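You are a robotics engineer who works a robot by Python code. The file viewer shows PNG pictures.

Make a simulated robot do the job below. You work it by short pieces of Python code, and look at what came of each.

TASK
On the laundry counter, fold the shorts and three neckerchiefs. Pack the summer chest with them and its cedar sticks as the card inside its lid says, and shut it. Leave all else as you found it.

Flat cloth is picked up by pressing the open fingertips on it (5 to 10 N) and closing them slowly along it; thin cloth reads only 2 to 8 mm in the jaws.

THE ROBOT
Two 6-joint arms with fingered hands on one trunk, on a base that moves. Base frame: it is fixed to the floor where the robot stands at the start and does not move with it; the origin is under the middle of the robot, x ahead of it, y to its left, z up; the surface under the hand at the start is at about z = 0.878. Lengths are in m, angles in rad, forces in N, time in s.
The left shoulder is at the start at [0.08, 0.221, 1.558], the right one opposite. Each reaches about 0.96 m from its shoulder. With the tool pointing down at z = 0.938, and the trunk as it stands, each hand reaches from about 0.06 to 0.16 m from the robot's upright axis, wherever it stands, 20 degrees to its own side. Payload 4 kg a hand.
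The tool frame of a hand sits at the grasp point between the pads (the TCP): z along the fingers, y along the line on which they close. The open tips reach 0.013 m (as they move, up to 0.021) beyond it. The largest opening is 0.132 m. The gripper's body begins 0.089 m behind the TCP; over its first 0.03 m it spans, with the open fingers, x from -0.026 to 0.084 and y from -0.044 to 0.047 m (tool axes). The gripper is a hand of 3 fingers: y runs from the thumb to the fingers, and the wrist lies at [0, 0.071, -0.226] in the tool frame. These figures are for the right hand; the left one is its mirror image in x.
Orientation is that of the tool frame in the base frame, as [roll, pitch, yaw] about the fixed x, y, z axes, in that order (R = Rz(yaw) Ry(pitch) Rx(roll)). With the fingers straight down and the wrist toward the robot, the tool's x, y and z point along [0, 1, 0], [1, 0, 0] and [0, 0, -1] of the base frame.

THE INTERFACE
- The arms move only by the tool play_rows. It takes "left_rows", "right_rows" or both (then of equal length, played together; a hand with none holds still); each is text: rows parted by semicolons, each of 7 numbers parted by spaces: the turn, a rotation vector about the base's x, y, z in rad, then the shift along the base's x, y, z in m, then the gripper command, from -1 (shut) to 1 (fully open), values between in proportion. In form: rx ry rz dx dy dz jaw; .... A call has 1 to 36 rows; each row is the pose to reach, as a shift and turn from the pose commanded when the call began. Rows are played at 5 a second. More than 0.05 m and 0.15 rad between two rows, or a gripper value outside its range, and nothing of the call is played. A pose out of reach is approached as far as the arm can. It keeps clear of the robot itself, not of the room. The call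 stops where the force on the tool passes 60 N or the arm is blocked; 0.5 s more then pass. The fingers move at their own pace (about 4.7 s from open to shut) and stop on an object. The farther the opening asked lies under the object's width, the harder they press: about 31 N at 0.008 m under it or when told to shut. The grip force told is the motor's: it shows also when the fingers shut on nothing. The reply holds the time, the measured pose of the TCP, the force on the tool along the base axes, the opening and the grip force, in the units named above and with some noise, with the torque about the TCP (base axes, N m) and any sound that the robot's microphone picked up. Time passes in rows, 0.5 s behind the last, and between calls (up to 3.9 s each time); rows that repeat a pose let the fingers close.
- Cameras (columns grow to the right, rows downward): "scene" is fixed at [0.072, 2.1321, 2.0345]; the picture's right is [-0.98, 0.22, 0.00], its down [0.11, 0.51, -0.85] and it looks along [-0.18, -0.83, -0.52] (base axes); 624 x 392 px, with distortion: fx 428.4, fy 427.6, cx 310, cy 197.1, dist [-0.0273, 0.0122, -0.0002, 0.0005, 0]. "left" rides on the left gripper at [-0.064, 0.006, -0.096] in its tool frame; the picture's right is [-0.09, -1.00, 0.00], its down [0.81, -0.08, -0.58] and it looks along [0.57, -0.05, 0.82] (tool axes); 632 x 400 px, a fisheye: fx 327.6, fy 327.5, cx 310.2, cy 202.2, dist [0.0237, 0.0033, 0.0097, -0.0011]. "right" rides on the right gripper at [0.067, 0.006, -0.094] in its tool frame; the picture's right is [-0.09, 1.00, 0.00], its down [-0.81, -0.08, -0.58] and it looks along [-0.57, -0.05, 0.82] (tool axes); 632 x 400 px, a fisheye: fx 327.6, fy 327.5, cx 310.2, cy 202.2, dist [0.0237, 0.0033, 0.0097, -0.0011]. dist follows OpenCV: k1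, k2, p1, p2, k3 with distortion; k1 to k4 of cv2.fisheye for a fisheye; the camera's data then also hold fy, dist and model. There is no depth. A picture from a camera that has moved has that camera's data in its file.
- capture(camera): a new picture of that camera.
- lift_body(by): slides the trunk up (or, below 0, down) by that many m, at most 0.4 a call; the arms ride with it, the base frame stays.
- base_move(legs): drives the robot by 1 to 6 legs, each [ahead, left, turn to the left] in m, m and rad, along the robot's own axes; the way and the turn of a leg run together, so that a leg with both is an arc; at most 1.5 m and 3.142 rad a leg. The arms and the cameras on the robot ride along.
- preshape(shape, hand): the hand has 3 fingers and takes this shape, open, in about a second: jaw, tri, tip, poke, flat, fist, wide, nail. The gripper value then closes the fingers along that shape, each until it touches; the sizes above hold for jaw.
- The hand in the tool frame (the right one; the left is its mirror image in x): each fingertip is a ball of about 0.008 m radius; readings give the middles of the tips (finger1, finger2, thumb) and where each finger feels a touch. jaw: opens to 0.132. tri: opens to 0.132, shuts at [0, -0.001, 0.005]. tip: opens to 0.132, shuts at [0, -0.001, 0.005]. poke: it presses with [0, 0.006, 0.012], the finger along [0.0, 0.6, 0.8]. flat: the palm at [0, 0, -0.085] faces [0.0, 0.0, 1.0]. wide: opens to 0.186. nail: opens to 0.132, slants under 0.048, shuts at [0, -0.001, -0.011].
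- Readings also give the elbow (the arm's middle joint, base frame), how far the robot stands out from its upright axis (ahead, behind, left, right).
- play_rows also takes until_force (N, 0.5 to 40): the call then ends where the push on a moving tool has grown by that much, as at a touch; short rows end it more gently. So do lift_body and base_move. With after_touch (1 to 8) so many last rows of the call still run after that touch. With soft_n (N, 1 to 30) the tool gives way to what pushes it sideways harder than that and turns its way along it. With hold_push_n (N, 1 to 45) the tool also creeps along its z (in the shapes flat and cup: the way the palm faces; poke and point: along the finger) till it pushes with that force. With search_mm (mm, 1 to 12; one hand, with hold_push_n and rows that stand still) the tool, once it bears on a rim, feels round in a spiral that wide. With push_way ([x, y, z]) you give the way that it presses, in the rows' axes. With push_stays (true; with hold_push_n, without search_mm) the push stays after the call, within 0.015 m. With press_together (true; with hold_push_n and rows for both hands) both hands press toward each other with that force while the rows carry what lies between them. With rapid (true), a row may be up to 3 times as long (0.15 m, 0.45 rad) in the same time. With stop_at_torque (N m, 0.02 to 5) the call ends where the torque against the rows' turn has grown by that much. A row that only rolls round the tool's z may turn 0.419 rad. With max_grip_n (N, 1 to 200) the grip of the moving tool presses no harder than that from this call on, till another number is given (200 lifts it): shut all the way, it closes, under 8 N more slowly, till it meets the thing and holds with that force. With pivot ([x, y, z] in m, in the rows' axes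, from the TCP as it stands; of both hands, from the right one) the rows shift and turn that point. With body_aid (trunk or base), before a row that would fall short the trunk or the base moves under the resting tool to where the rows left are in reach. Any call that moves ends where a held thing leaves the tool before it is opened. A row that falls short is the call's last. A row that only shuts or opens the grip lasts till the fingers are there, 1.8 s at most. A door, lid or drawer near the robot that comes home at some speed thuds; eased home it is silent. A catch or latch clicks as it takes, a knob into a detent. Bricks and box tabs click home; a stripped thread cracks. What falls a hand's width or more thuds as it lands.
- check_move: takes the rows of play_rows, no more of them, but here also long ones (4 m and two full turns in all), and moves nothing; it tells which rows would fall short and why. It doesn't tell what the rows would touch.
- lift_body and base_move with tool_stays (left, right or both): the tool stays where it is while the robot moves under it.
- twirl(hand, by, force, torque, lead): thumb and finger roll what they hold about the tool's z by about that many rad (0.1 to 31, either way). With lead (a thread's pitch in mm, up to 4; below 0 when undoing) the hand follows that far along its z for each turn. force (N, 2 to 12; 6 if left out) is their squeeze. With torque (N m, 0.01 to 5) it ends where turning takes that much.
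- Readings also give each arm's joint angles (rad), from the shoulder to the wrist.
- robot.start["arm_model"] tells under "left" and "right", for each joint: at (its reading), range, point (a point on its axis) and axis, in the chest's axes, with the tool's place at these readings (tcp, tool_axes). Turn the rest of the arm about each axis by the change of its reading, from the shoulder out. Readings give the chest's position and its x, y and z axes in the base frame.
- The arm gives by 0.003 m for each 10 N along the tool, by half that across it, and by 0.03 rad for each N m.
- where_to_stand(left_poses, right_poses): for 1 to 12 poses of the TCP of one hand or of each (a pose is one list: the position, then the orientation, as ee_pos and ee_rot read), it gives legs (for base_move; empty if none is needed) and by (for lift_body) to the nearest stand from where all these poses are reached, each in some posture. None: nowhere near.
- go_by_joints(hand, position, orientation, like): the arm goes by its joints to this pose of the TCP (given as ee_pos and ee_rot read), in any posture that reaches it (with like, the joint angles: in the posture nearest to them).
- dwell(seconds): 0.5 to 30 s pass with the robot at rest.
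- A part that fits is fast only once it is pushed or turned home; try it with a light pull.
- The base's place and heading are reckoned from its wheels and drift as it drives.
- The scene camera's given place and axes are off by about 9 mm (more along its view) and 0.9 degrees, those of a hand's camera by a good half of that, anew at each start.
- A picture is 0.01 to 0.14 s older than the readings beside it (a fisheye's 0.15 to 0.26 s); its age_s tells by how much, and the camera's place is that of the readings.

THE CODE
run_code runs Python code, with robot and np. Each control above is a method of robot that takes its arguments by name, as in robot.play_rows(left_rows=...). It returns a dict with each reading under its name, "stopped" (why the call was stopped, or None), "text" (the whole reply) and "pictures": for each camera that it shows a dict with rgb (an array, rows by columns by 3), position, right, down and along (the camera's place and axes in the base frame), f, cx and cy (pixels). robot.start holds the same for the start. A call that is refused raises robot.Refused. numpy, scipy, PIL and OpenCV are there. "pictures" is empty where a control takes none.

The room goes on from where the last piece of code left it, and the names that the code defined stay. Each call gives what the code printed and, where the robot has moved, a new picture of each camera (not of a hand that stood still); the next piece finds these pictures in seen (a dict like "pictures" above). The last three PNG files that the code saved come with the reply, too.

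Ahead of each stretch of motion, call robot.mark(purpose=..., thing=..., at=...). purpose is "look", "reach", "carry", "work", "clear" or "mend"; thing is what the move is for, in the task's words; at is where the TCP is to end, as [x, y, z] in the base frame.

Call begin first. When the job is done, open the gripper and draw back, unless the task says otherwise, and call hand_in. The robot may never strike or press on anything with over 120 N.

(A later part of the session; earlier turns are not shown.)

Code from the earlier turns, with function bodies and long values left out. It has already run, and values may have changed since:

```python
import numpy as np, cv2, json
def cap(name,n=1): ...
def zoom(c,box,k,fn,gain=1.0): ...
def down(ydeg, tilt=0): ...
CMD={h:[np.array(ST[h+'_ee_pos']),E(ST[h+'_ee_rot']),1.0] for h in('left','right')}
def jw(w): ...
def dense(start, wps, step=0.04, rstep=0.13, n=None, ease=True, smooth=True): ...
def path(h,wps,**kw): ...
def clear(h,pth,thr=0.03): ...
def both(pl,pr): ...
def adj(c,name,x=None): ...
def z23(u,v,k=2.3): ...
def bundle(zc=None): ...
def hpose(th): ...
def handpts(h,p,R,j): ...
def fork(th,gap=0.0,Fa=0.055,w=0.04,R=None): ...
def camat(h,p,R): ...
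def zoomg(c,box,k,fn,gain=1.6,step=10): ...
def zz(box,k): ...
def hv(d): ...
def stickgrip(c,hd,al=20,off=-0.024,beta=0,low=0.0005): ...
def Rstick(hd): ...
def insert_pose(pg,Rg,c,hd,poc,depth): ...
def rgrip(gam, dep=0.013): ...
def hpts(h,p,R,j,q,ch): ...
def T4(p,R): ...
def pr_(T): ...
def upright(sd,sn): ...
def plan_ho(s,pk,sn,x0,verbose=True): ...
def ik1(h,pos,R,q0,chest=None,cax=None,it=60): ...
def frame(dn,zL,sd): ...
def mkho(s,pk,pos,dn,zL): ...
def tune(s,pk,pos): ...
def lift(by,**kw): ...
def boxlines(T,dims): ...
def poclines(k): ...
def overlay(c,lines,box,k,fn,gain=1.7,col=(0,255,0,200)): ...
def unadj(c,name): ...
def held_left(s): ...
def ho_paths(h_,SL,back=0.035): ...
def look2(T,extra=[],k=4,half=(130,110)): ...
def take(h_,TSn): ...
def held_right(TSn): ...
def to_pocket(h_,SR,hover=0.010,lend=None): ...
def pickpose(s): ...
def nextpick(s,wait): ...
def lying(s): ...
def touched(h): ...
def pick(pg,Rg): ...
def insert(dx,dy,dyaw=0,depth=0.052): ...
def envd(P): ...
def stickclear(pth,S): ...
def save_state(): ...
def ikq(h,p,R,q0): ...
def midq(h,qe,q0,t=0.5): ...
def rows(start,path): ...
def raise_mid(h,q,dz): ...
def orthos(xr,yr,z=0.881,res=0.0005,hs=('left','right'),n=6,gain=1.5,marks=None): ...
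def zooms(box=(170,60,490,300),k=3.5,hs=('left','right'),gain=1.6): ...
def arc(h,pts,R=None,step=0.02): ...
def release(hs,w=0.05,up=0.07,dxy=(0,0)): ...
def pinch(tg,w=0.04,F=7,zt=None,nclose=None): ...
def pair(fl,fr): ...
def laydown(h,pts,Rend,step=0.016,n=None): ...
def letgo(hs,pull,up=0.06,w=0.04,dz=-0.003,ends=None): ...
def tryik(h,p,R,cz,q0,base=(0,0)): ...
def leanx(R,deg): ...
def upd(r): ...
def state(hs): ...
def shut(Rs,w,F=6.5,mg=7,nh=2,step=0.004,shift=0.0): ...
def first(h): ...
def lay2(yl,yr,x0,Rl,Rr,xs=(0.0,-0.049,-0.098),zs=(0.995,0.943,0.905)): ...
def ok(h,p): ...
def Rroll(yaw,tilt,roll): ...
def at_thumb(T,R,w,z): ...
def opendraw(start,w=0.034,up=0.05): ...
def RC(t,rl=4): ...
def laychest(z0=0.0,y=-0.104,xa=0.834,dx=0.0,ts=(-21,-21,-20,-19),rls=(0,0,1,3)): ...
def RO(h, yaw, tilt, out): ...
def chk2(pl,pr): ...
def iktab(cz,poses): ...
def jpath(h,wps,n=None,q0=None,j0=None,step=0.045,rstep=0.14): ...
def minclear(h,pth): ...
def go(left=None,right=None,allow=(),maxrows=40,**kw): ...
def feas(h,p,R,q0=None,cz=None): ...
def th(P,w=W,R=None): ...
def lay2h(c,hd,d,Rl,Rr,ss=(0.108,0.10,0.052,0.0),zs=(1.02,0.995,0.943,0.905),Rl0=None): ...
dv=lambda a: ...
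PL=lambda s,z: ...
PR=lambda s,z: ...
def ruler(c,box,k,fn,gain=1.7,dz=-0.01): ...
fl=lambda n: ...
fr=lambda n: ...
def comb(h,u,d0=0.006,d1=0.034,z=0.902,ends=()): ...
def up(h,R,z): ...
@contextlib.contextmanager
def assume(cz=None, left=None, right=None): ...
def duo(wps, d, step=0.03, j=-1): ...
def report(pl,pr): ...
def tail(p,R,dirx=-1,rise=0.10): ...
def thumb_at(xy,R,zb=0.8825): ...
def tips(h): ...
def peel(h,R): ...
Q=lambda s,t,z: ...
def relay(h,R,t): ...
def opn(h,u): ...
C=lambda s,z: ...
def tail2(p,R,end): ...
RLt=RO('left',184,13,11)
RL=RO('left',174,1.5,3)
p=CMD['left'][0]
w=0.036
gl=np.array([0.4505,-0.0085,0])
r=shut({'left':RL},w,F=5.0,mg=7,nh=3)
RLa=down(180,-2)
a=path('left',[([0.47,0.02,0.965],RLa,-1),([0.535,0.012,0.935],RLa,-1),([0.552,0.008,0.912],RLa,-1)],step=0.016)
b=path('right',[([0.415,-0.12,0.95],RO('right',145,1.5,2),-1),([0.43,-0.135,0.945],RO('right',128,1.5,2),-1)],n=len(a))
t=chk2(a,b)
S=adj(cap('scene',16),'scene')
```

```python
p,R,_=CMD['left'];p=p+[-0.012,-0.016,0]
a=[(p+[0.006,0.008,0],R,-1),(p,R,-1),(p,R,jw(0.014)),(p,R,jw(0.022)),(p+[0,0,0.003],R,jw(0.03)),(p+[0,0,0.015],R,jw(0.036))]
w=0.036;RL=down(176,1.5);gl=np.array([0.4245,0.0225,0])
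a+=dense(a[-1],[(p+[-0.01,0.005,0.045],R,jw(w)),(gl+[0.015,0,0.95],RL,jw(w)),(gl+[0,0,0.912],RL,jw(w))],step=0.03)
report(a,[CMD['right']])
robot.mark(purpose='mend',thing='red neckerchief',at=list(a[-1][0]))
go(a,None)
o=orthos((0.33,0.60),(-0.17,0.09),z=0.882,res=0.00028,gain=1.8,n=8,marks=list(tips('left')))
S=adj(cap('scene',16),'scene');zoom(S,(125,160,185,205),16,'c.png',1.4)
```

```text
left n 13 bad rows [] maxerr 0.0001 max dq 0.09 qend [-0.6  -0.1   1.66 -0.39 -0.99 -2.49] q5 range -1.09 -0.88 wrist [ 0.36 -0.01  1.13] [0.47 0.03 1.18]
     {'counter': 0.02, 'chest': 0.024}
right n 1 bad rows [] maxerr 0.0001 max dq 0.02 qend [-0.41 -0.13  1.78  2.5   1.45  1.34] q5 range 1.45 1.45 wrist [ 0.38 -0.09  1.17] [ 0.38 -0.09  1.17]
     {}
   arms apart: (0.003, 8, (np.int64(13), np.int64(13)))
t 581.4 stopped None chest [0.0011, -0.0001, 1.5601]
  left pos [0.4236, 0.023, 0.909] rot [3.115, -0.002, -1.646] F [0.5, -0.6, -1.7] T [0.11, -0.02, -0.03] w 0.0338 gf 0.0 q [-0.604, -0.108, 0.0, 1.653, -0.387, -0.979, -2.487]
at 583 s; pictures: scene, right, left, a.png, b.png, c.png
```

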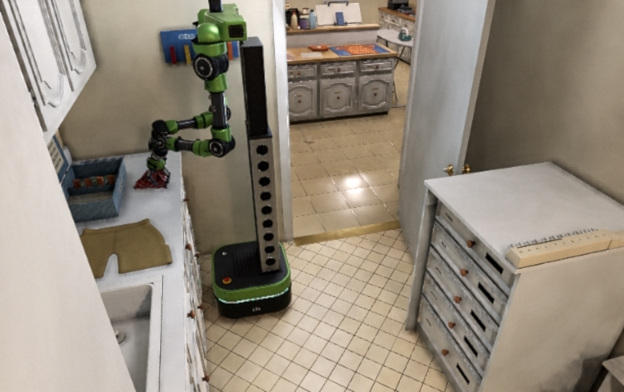

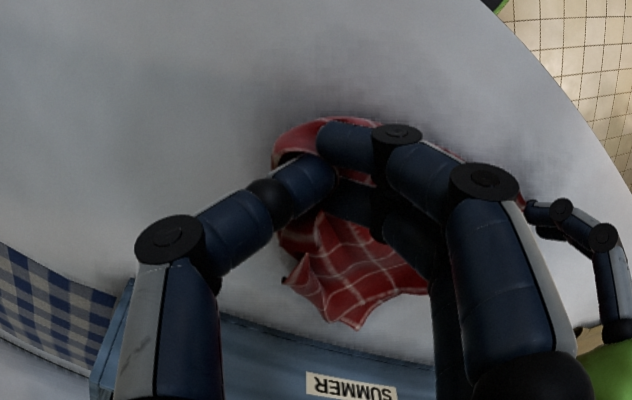

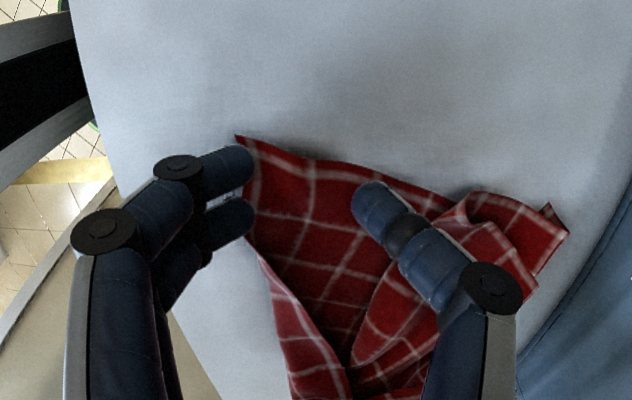

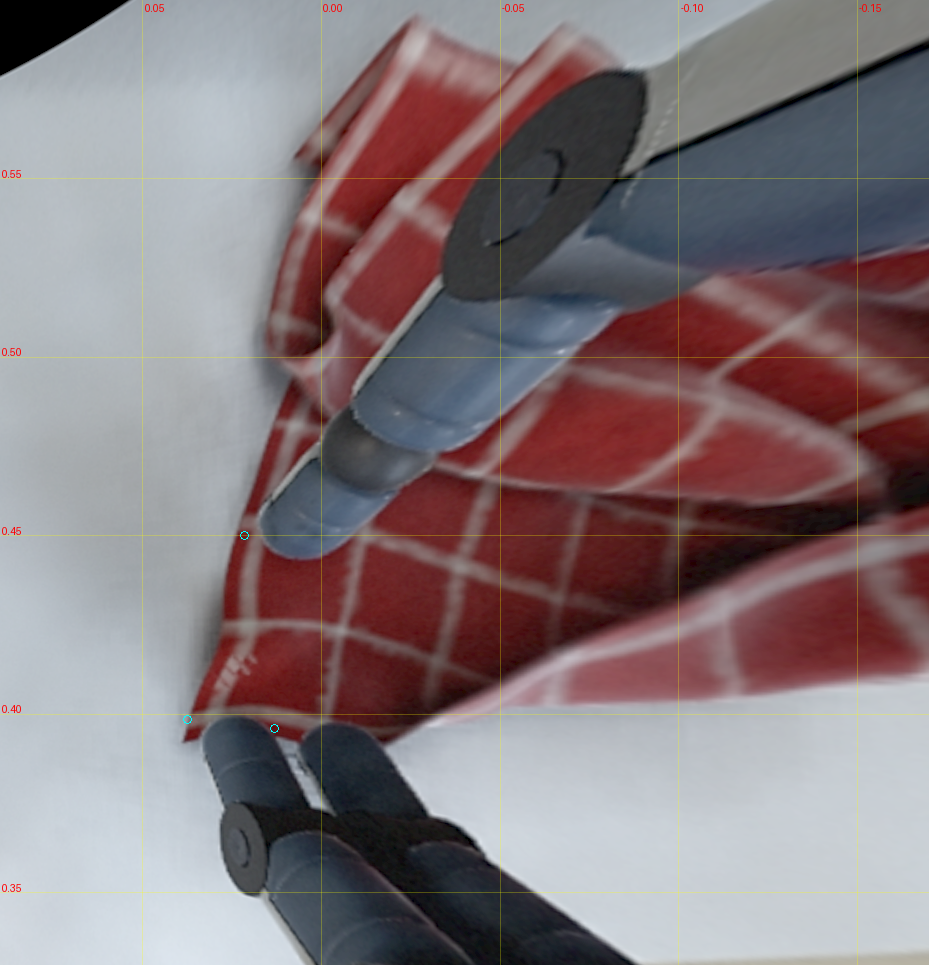

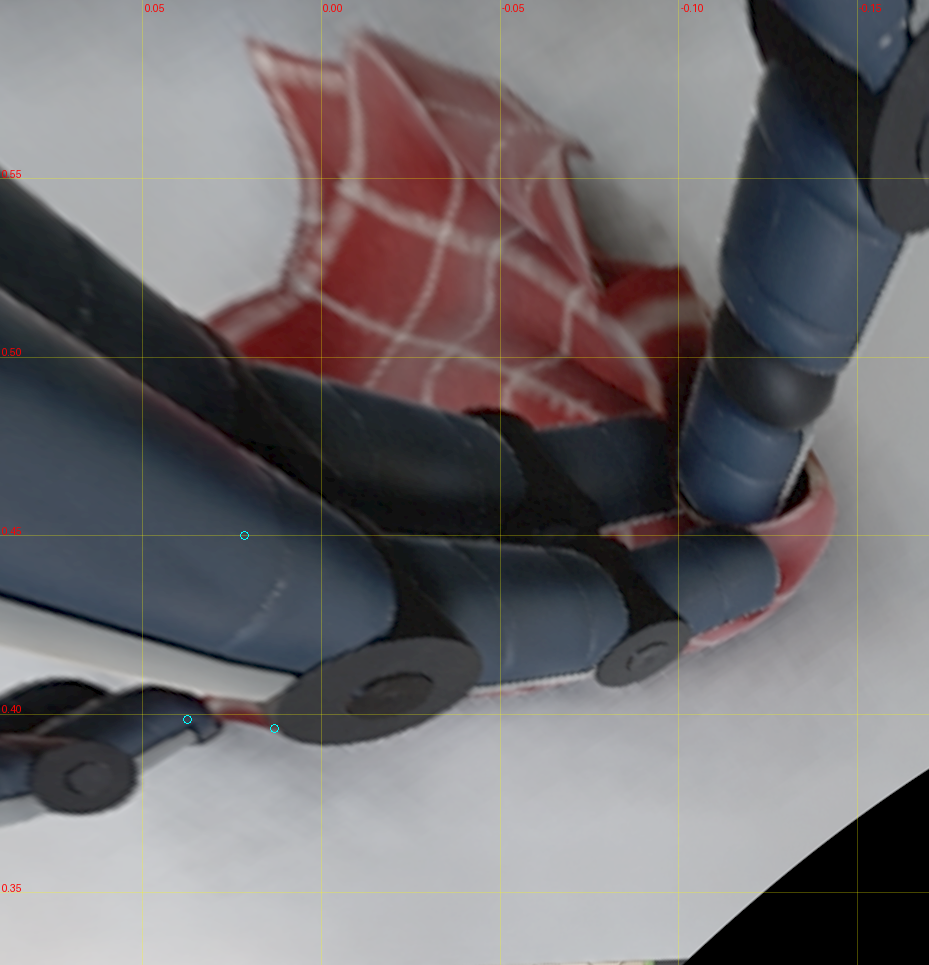

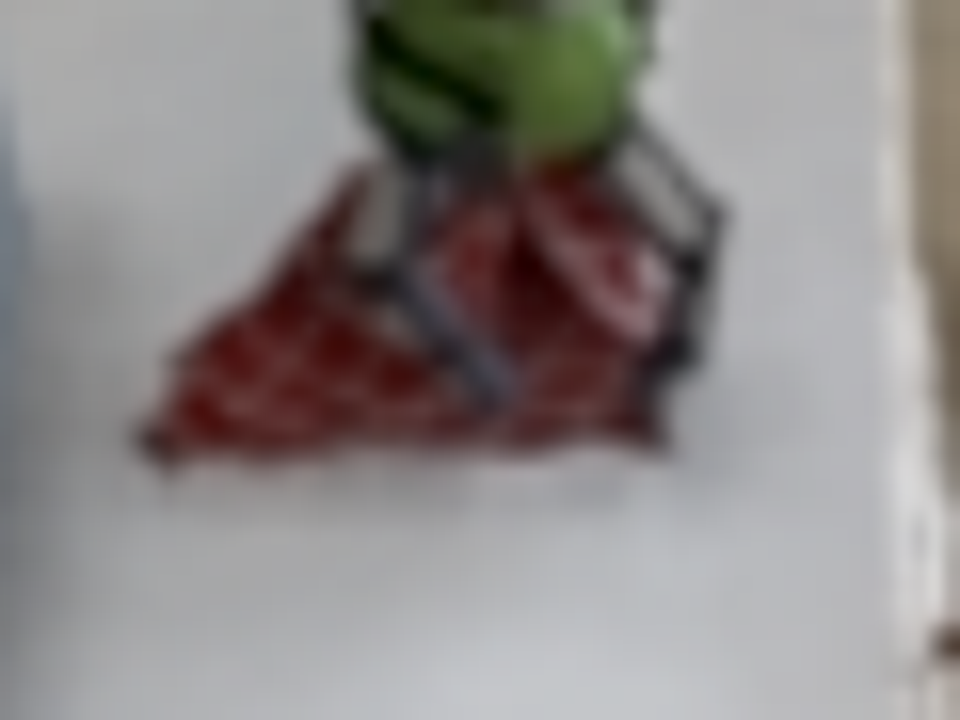

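```python
RL=down(172,1.5);gl=np.array([0.4265,0.0105,0])
go(path('left',[(gl+[0,0,0.904],RL,jw(w)),(gl+[0,0,0.895],RL,jw(w))],n=3),None,show=False)
r=shut({'left':RL},w,F=6.0,mg=7,nh=2);assert not r['stopped']
a=first('left');a+=dense(a[-1],[([0.427,0.012,0.95],RL,-1)],step=0.014)
go(a,None,max_grip_n=22,allow=('counter',))
RL2=down(178,0);RR2=RO('right',122,1.5,0)
fl=lambda n:path('left',[([0.45,0.022,1.05],RL2,-1),([0.48,0.025,1.145],RL2,-1)],step=0.02,n=n)
fr=lambda n:path('right',[([0.455,-0.132,1.05],RR2,-1),([0.48,-0.135,1.145],RR2,-1)],step=0.02,n=n)
a,b=pair(fl,fr);report(a,b);t=chk2(a,b);print(t)
```

```text
stopped: None
  left z [0.4265, 0.0104, 0.8904] F [-0.6, -0.7, 5.3] w 0.0122 gf 7.2 [[-0.0121, 0.0087, 0.0031], [0.0114, 0.0086, 0.0037], [0.0003, -0.0095, 0.0006]] {'left_mean force': [0.36, 0.42, 4.86]}
t 594.2 stopped None chest [0.0011, -0.0001, 1.5601]
  left pos [0.4266, 0.0125, 0.9469] rot [3.114, -0.004, -1.71] F [-0.6, 0.4, -2.6] T [-0.06, -0.22, -0.08] w 0.0074 gf 21.7 q [-0.614, -0.098, 0.0, 1.754, -0.328, -1.065, -2.594]
left n 12 bad rows [] maxerr 0.0001 max dq 0.05 qend [-0.53  0.14  2.09 -0.31 -1.59 -2.76] q5 range -1.59 -1.1 wrist [0.36 0.02 1.19] [0.41 0.03 1.37]
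     {}
right n 12 bad rows [] maxerr 0.0001 max dq 0.06 qend [-0.37  0.16  2.06  2.42  1.96  1.  ] q5 range 1.48 1.96 wrist [ 0.39 -0.09  1.18] [ 0.45 -0.08  1.37]
     {}
   arms apart: (0.005, 5, (np.int64(13), np.int64(13)))
every row is in reach
at 594 s; pictures: scene, left
```

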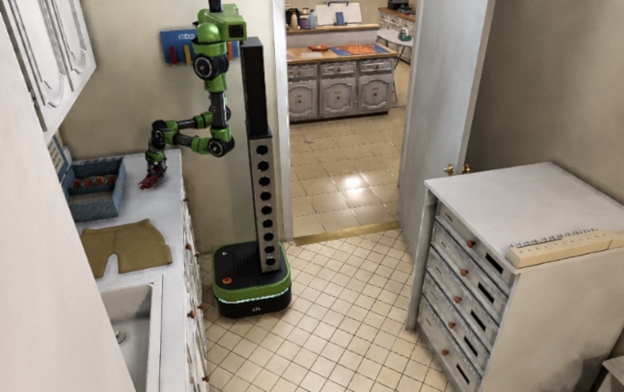

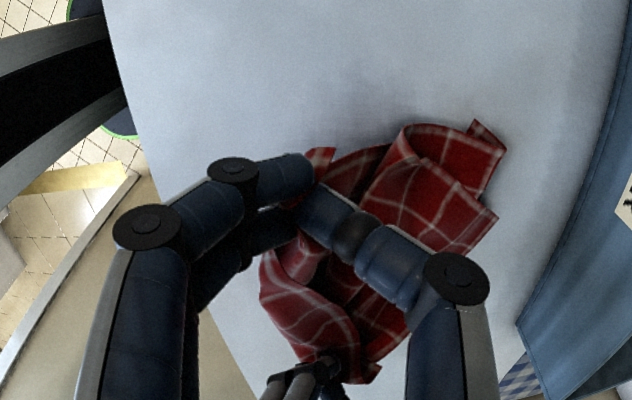

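```python
RL2=down(178,-4);RR2=RO('right',128,-3,0)
fl=lambda n:path('left',[([0.47,0.02,1.05],RL2,-1),([0.545,0.025,1.14],RL2,-1)],step=0.02,n=n)
fr=lambda n:path('right',[([0.475,-0.132,1.05],RR2,-1),([0.545,-0.135,1.14],RR2,-1)],step=0.02,n=n)
a,b=pair(fl,fr);report(a,b);t=chk2(a,b);print(t);assert 'every row' in t
robot.mark(purpose='mend',thing='red neckerchief',at=list(a[-1][0]))
go(a,b)
o=zooms((100,0,560,400),2.2)
S=adj(cap('scene',16),'scene');zoom(S,(105,120,175,195),12,'c.png',1.4)
```

```text
left n 13 bad rows [] maxerr 0.0001 max dq 0.04 qend [-0.47  0.22  1.93 -0.3  -1.45 -2.78] q5 range -1.45 -1.09 wrist [0.36 0.02 1.19] [0.46 0.03 1.36]
     {}
right n 13 bad rows [] maxerr 0.0002 max dq 0.05 qend [-0.35  0.26  1.88  2.41  1.79  0.96] q5 range 1.47 1.79 wrist [ 0.39 -0.09  1.18] [ 0.49 -0.07  1.36]
     {}
   arms apart: (-0.006, 6, (np.int64(13), np.int64(13)))
every row is in reach
t 601.3 stopped None chest [0.0021, -0.0001, 1.5601]
  left pos [0.5451, 0.026, 1.1364] rot [-3.072, 0.0, -1.609] F [-1.3, -0.7, -2.9] T [0.1, -0.38, -0.04] w 0.0071 gf 22.1 q [-0.471, 0.211, 0.0, 1.939, -0.3, -1.435, -2.78]
  right pos [0.5463, -0.1352, 1.1379] rot [-3.087, -0.007, -2.475] F [0.0, 0.1, 0.6] T [-0.02, 0.02, -0.01] w 0.0053 gf 21.9 q [-0.351, 0.26, 0.0, 1.881, 2.409, 1.791, 0.956]
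at 603 s; pictures: scene, right, left, a.png, b.png, c.png
```

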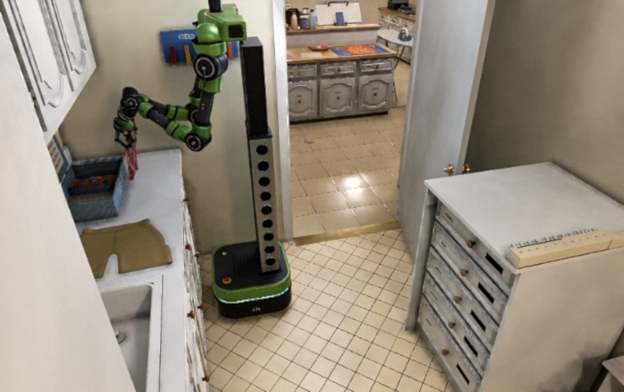

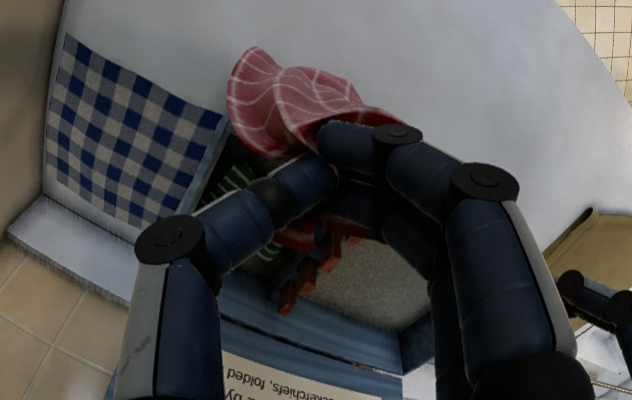

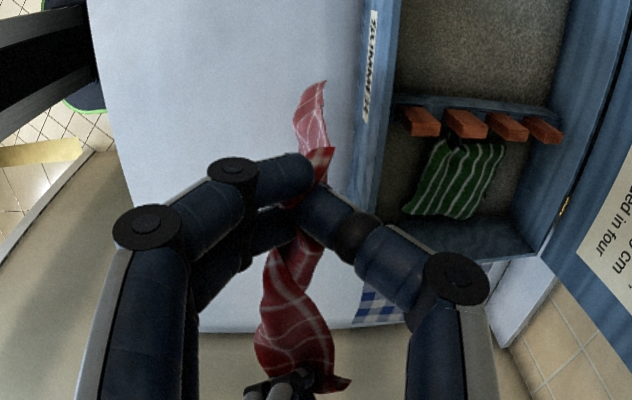

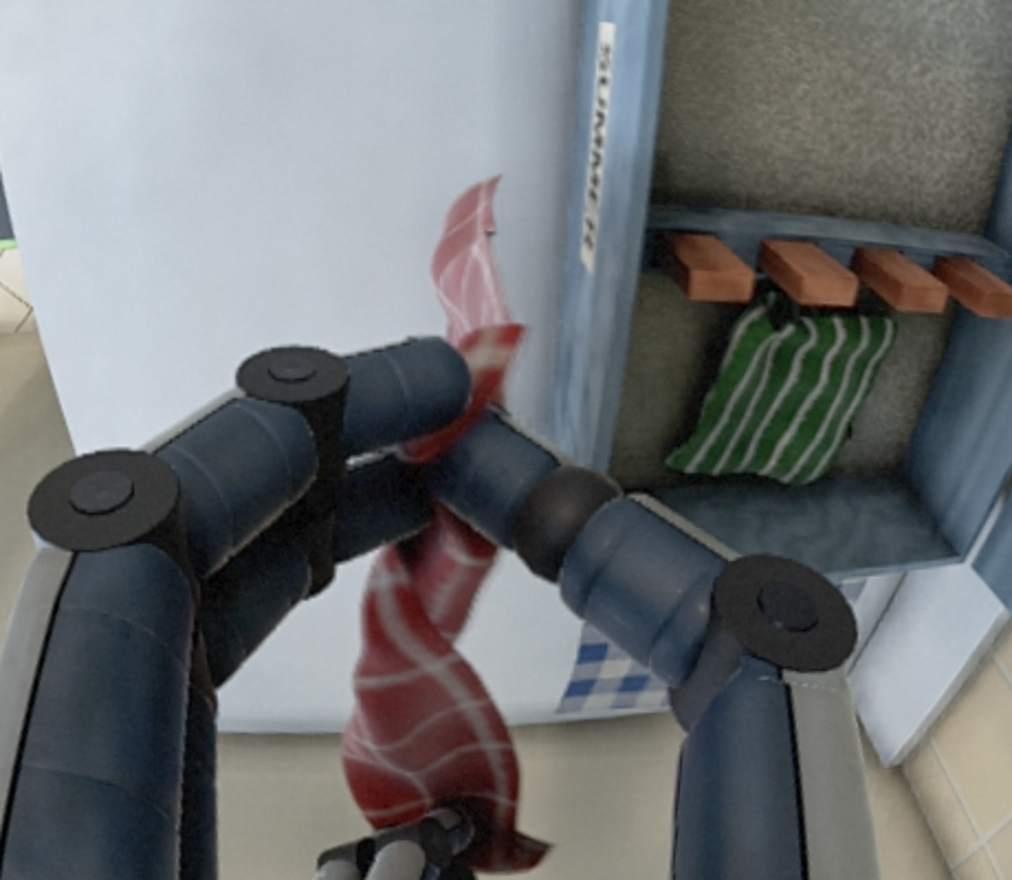

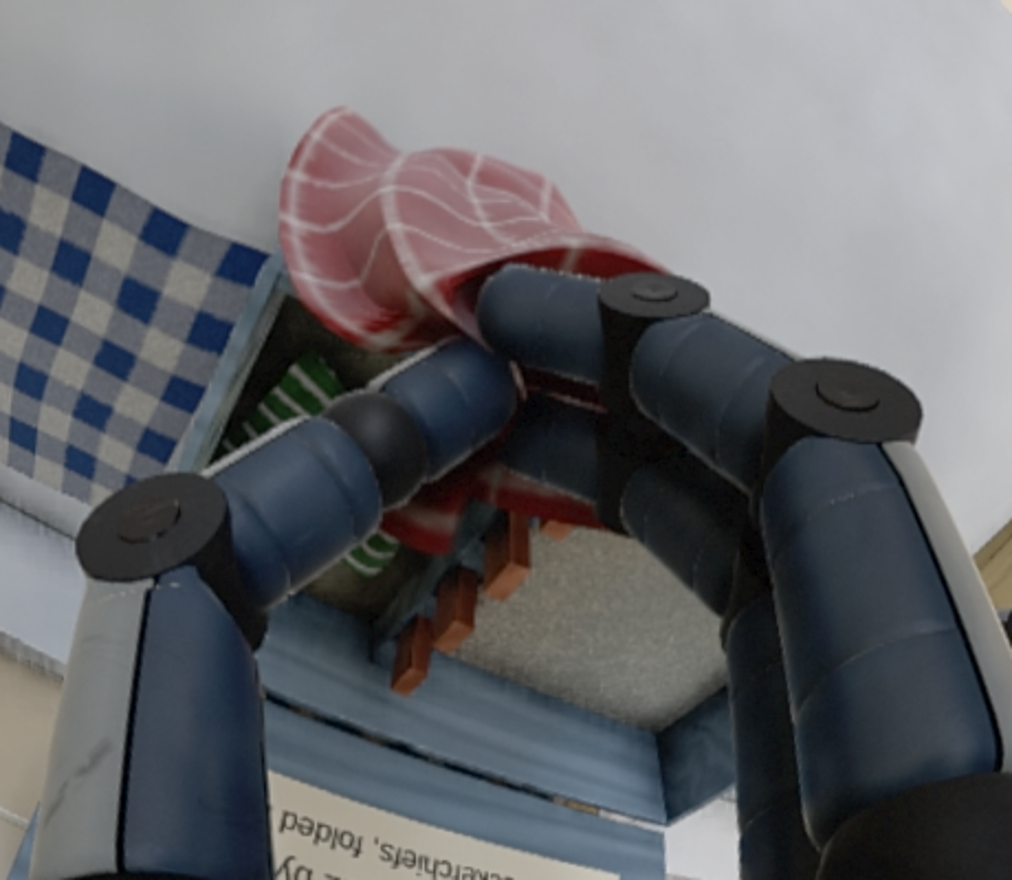

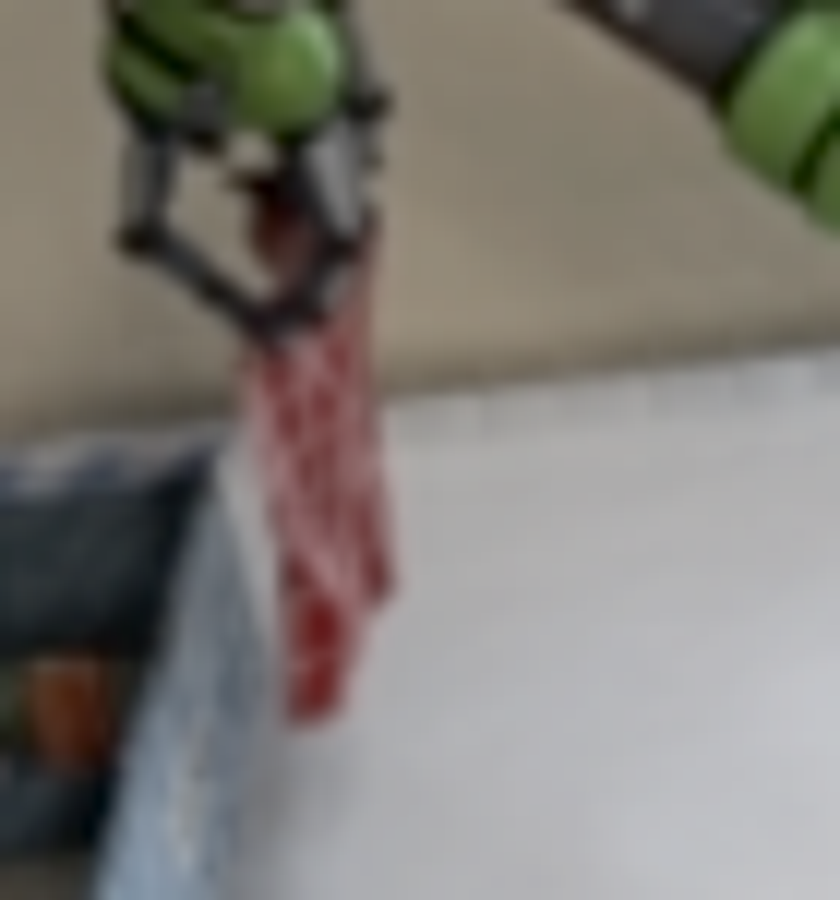

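```python
p,R,_=CMD['right']
b=path('right',[(p+[0,-0.04,0],R,-1)],n=8,ease=False)
r=go(None,b,until_force=3.0);state(['left','right'])
o=zooms((100,0,560,400),2.2)
S=adj(cap('scene',16),'scene');zoom(S,(105,120,175,195),12,'c.png',1.4)
```

```text
t 608.1 stopped stopped in row 6 (right hand): the force on the tool changed by as much as was asked; the commanded pose now lies on the row's line, as far along as the tool got chest [0.0018, 0.0002, 1.5601]
  right pos [0.5461, -0.1524, 1.1387] rot [-3.086, -0.005, -2.475] F [0.1, 2.1, 0.4] T [-0.04, 0.04, 0.02] w 0.0046 gf 22.4 q [-0.314, 0.246, 0.0, 1.902, 2.424, 1.775, 0.929]
  left z [0.5451, 0.0259, 1.1365] F [-0.1, -2.5, -2.8] w 0.0071 gf 22.0 [[-0.0124, 0.0053, 0.0019], [0.0123, 0.0086, 0.004], [-0.0008, -0.0044, -0.0002]] {}
  right z [0.5461, -0.1524, 1.1387] F [0.1, 2.1, 0.4] w 0.0046 gf 22.4 [[0.011, 0.0067, 0.004], [-0.0115, 0.0068, 0.0045], [0.0002, -0.004, 0.0001]] {}
at 609 s; pictures: scene, right, a.png, b.png, c.png
```

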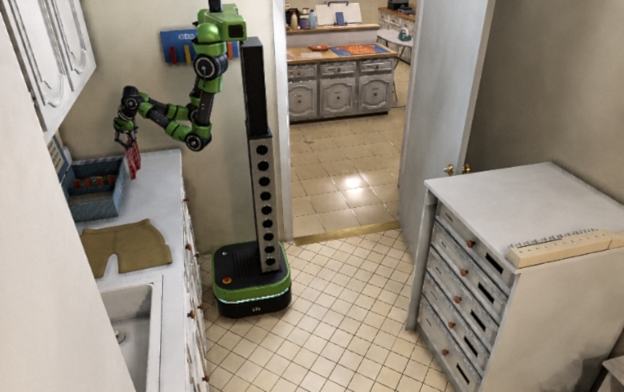

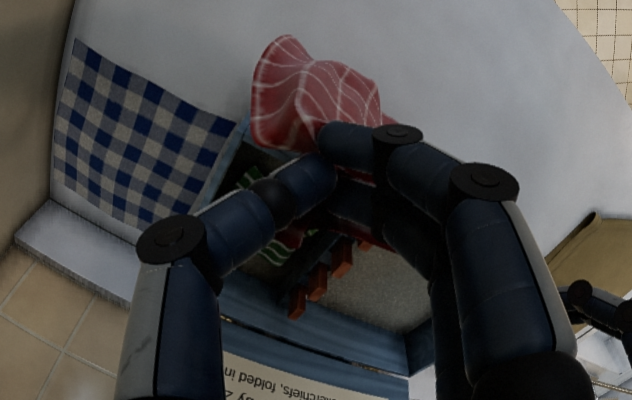

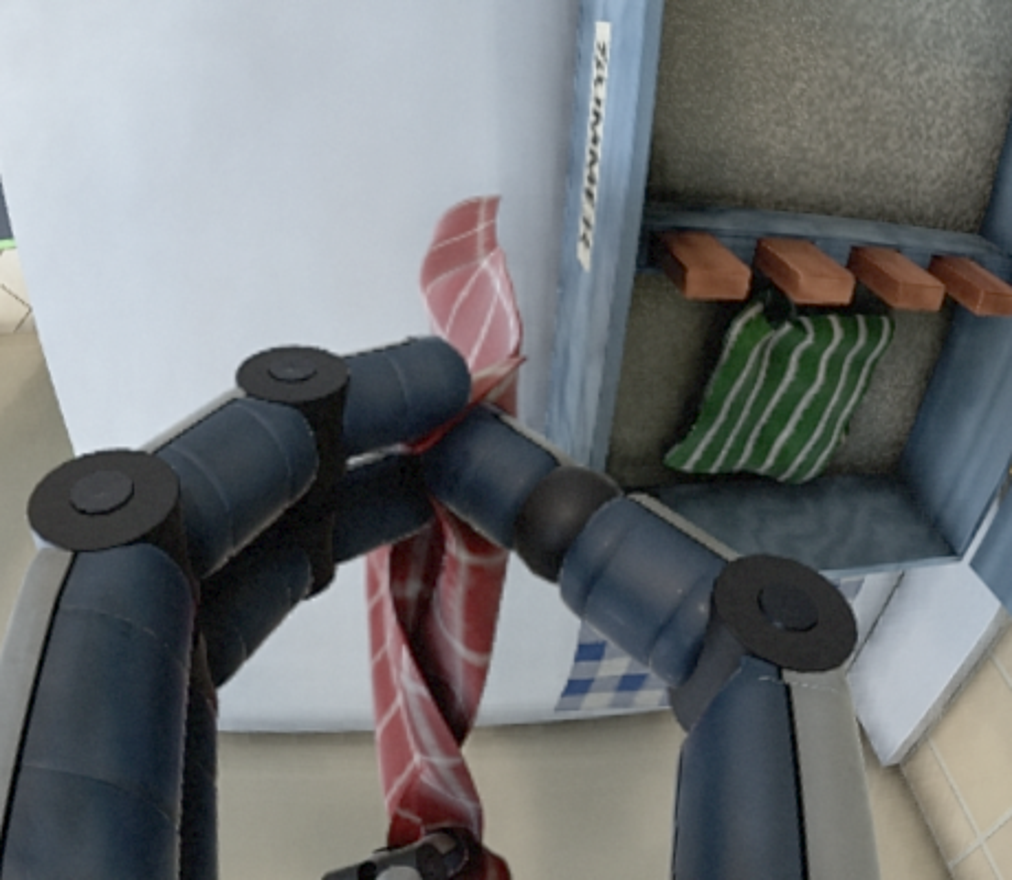

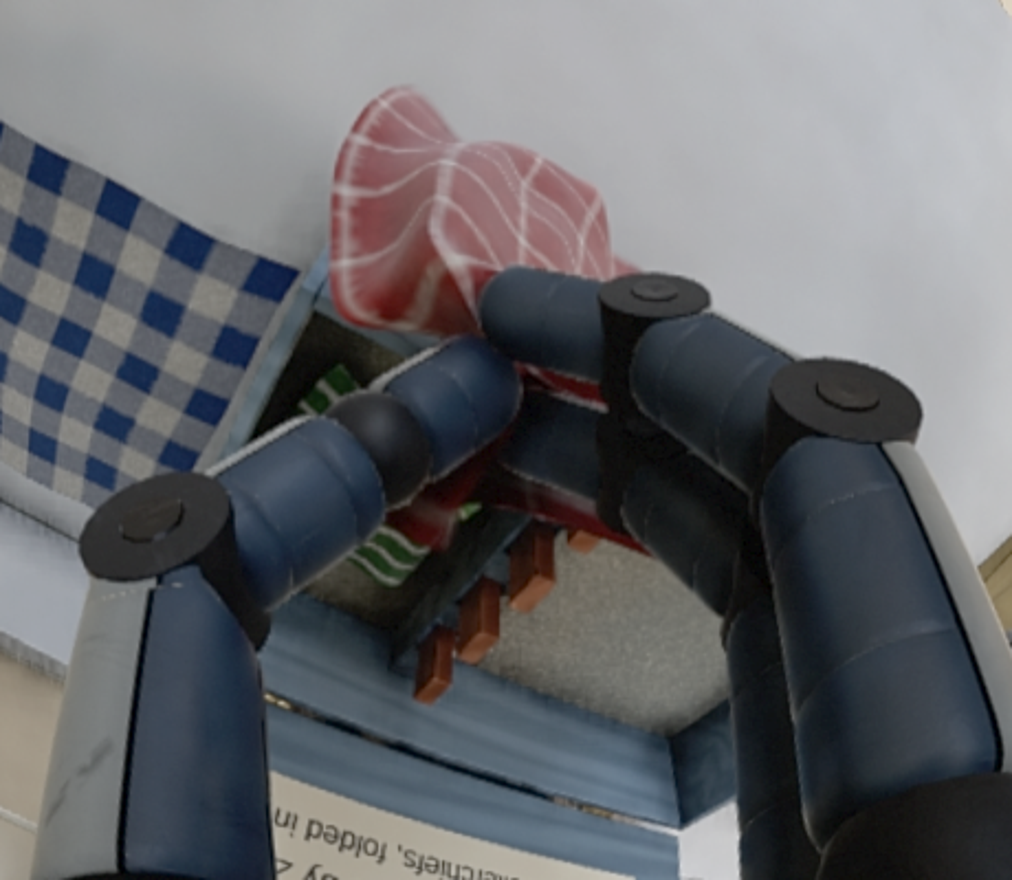

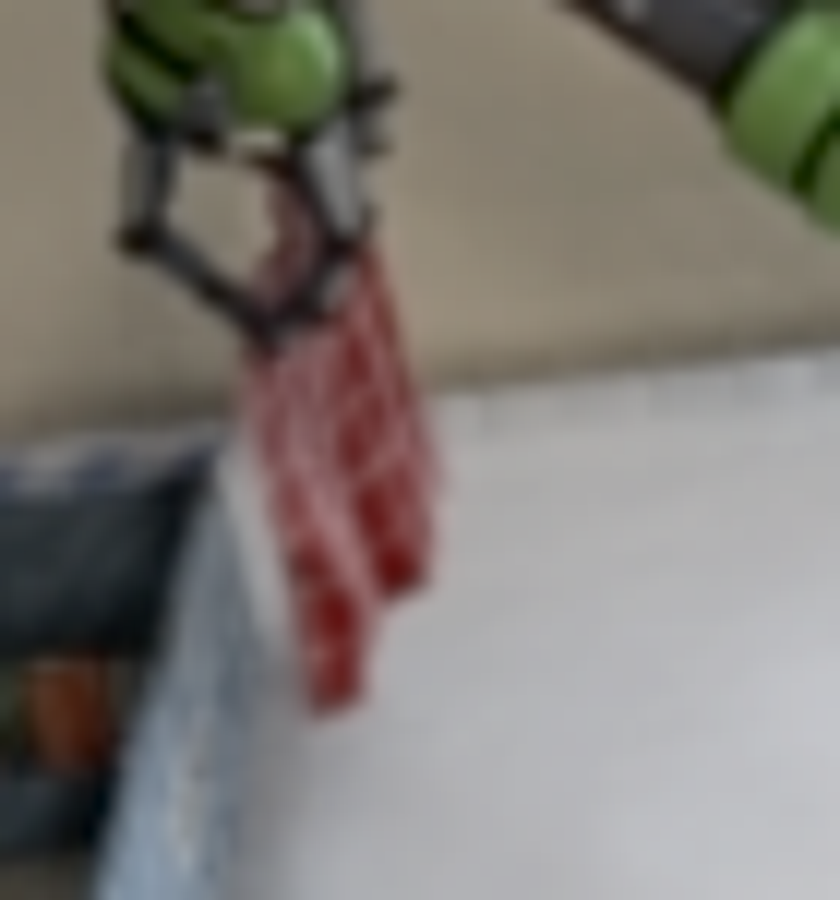

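```python
RL2=down(180,-4);RR2=RO('right',128,-3,0);RL3=down(182,1.5);RR3=RO('right',132,1.5,0)
XZ=[(0.578,1.122),(0.555,1.09),(0.49,1.035),(0.43,0.978)]
a=path('left',[([0.578,0.026,1.122],RL2,-1)],n=3);b=path('right',[([0.58,-0.15,1.128],RR2,-1)],n=3)
a+=dense(a[-1],[([x,0.026,z],RL2,-1) for x,z in XZ[1:]],n=15);b+=dense(b[-1],[([x+0.003,-0.15,z+0.006],RR2,-1) for x,z in XZ[1:]],n=15)
report(a,b);t=chk2(a,b);print(t);assert 'every row' in t
go(a,b)
o=orthos((0.36,0.64),(-0.22,0.10),z=0.882,res=0.00032,gain=1.7,n=8)
S=adj(cap('scene',16),'scene');zoom(S,(115,145,185,205),13,'c.png',1.4)
```

```text
left n 18 bad rows [] maxerr 0.0001 max dq 0.07 qend [-0.64 -0.14  1.87 -0.48 -1.11 -2.43] q5 range -1.43 -1.11 wrist [0.34 0.03 1.2 ] [0.49 0.03 1.36]
     {}
right n 18 bad rows [] maxerr 0.0001 max dq 0.07 qend [-0.42 -0.13  1.88  2.42  1.54  1.27] q5 range 1.54 1.76 wrist [ 0.38 -0.09  1.21] [ 0.53 -0.09  1.36]
     {}
   arms apart: (0.013, 2, (np.int64(13), np.int64(13)))
every row is in reach
t 617.4 stopped None chest [0.0011, -0.0001, 1.5601]
  left pos [0.4294, 0.0262, 0.9751] rot [-3.067, 0.0, -1.573] F [0.5, -1.0, -2.7] T [0.06, -0.11, -0.04] w 0.0071 gf 21.8 q [-0.641, -0.15, 0.0, 1.864, -0.485, -1.101, -2.419]
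  right pos [0.4325, -0.1504, 0.9836] rot [-3.087, 0.002, -2.475] F [0.6, 1.0, 0.8] T [0.0, 0.14, -0.01] w 0.0041 gf 22.1 q [-0.424, -0.14, 0.0, 1.883, 2.416, 1.532, 1.276]
at 618 s; pictures: scene, right, left, a.png, b.png, c.png
```

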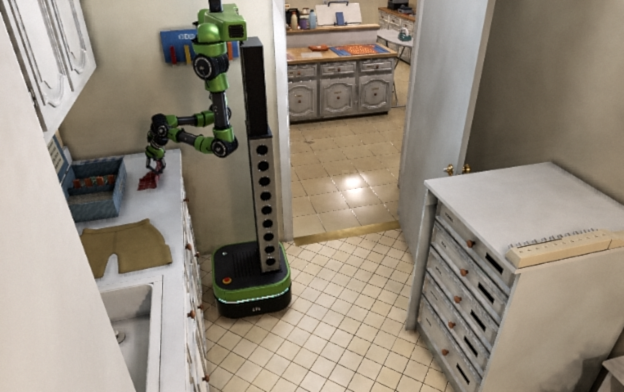

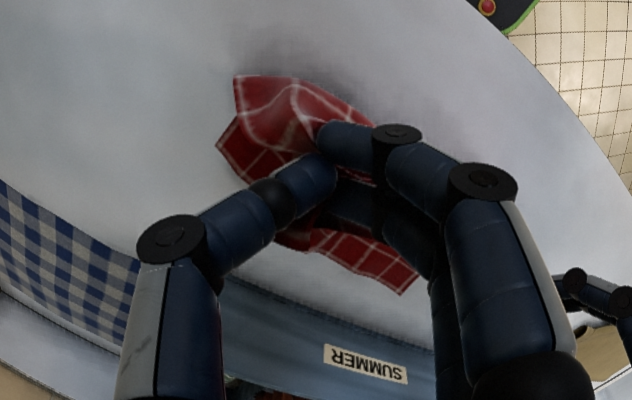

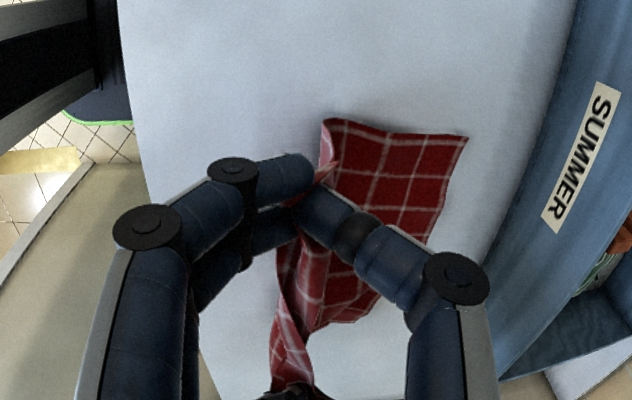

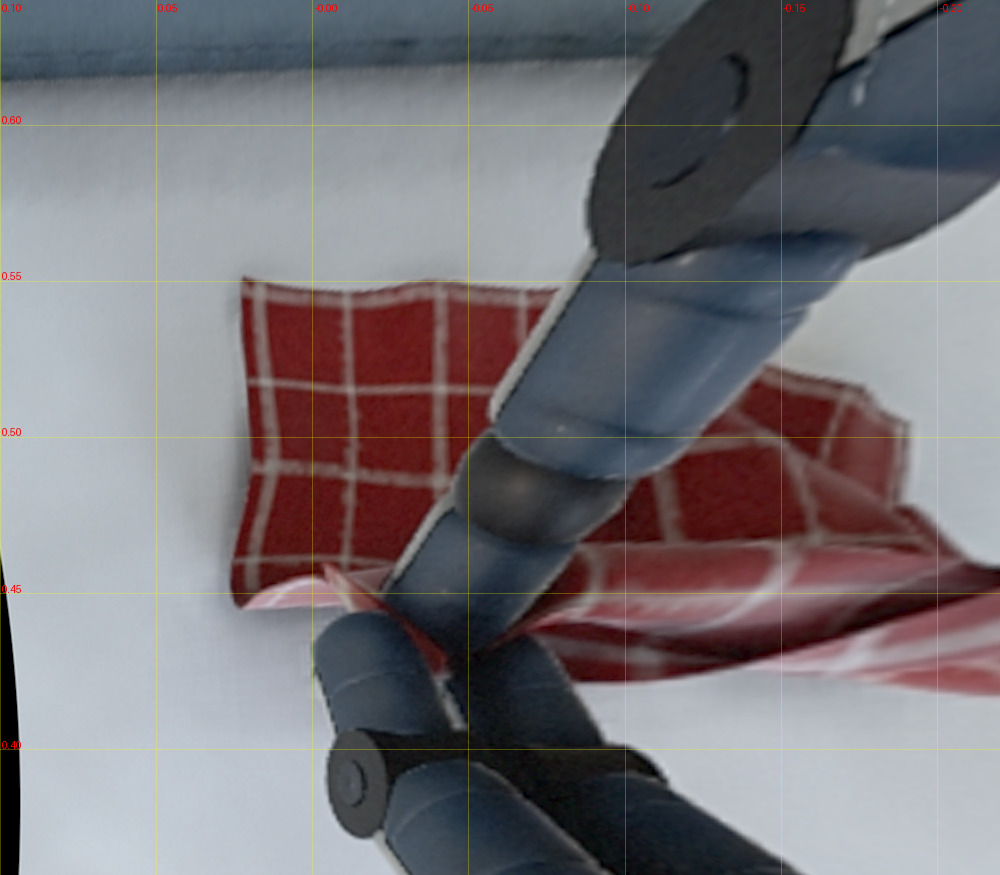

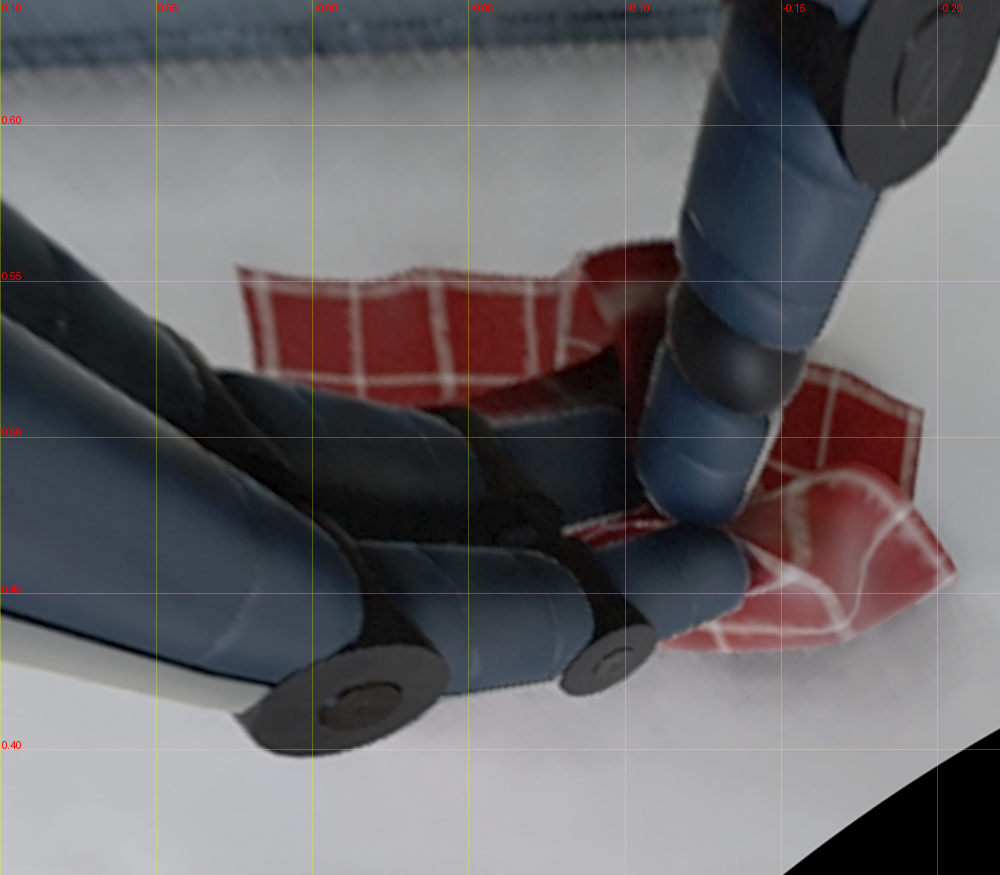

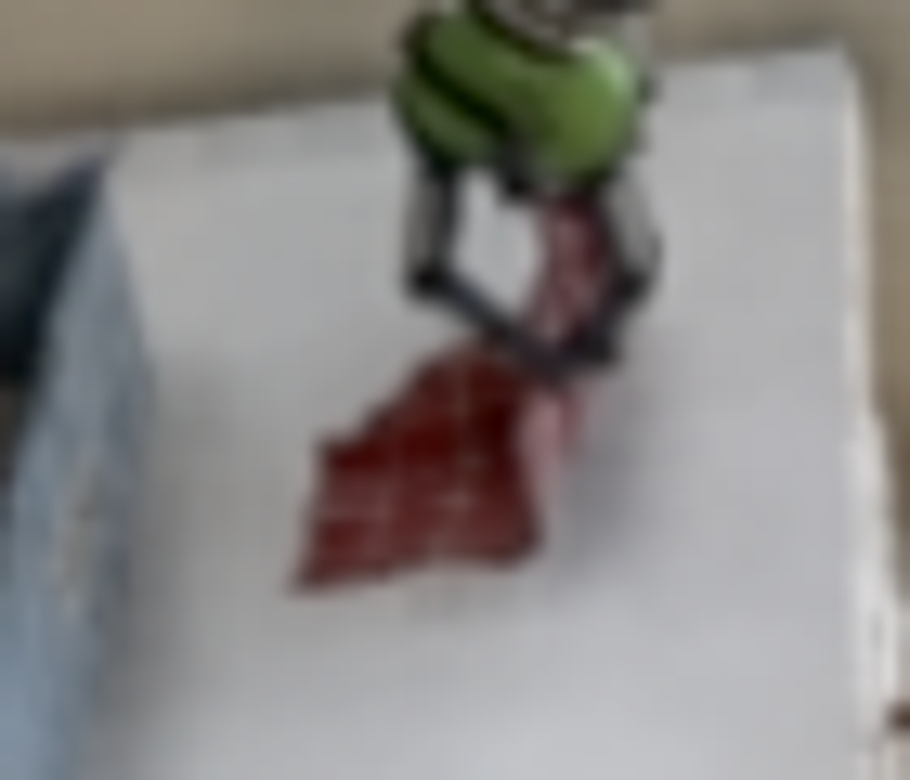

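```python
a=path('left',[([0.385,0.026,0.938],RL3,-1),([0.342,0.026,0.902],RL3,-1)],step=0.014,n=12)
b=path('right',[([0.37,-0.148,0.942],RR3,-1),([0.312,-0.147,0.902],RR3,-1)],step=0.014,n=12)
def rel(last,end):
    p,R,_=last;u=np.array([-1,0,0.]);x=[(p+u*0.001,R,jw(0.013)),(p+u*0.004,R,jw(0.02)),(p+u*0.008,R,jw(0.027)),(p+u*0.012+[0,0,0.003],R,jw(0.033)),(p+u*0.014+[0,0,0.02],R,jw(0.038))]
    return x+dense(x[-1],end,n=8)
a+=rel(a[-1],[([0.345,0.04,0.96],RL3,jw(0.05)),([0.42,0.06,1.0],RL3,jw(0.06))]);b+=rel(b[-1],[([0.32,-0.16,0.96],down(142,1.5),jw(0.05)),([0.41,-0.19,1.0],down(158,1.5),jw(0.06))])
report(a,b);t=chk2(a,b);print(t);assert 'every row' in t
robot.mark(purpose='mend',thing='red neckerchief',at=list(a[-1][0]))
go(a,b)
o=orthos((0.28,0.60),(-0.25,0.09),z=0.882,res=0.00034,gain=1.7,n=8)
S=adj(cap('scene',16),'scene');zoom(S,(125,150,195,205),13,'c.png',1.4)
```

```text
left n 25 bad rows [] maxerr 0.0002 max dq 0.06 qend [-0.53 -0.15  1.97 -0.36 -1.24 -2.56] q5 range -1.24 -1.08 wrist [0.26 0.02 1.13] [0.36 0.06 1.23]
     {'counter': 0.011}
right n 25 bad rows [] maxerr 0.0002 max dq 0.13 qend [-0.2  -0.28  2.07  2.77  1.23  0.61] q5 range 1.23 1.53 wrist [ 0.25 -0.17  1.13] [ 0.38 -0.09  1.23]
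     {'counter': 0.011}
   arms apart: (0.014, 0, (np.int64(13), np.int64(13)))
every row is in reach
t 624.0 stopped None chest [0.0012, -0.0002, 1.5601]
  left pos [0.4196, 0.0601, 0.9969] rot [3.119, 0.002, -1.541] F [-0.2, -0.3, -2.2] T [0.07, -0.14, -0.05] w 0.0598 gf 0.0 q [-0.538, -0.164, 0.0, 1.963, -0.367, -1.227, -2.552]
  right pos [0.4092, -0.1903, 1.0] rot [3.112, 0.0, -1.958] F [0.2, 0.3, 0.1] T [-0.05, 0.05, 0.0] w 0.0591 gf 0.1 q [-0.201, -0.281, 0.0, 2.075, 2.77, 1.234, 0.609]
at 624 s; pictures: scene, right, left, a.png, b.png, c.png
```

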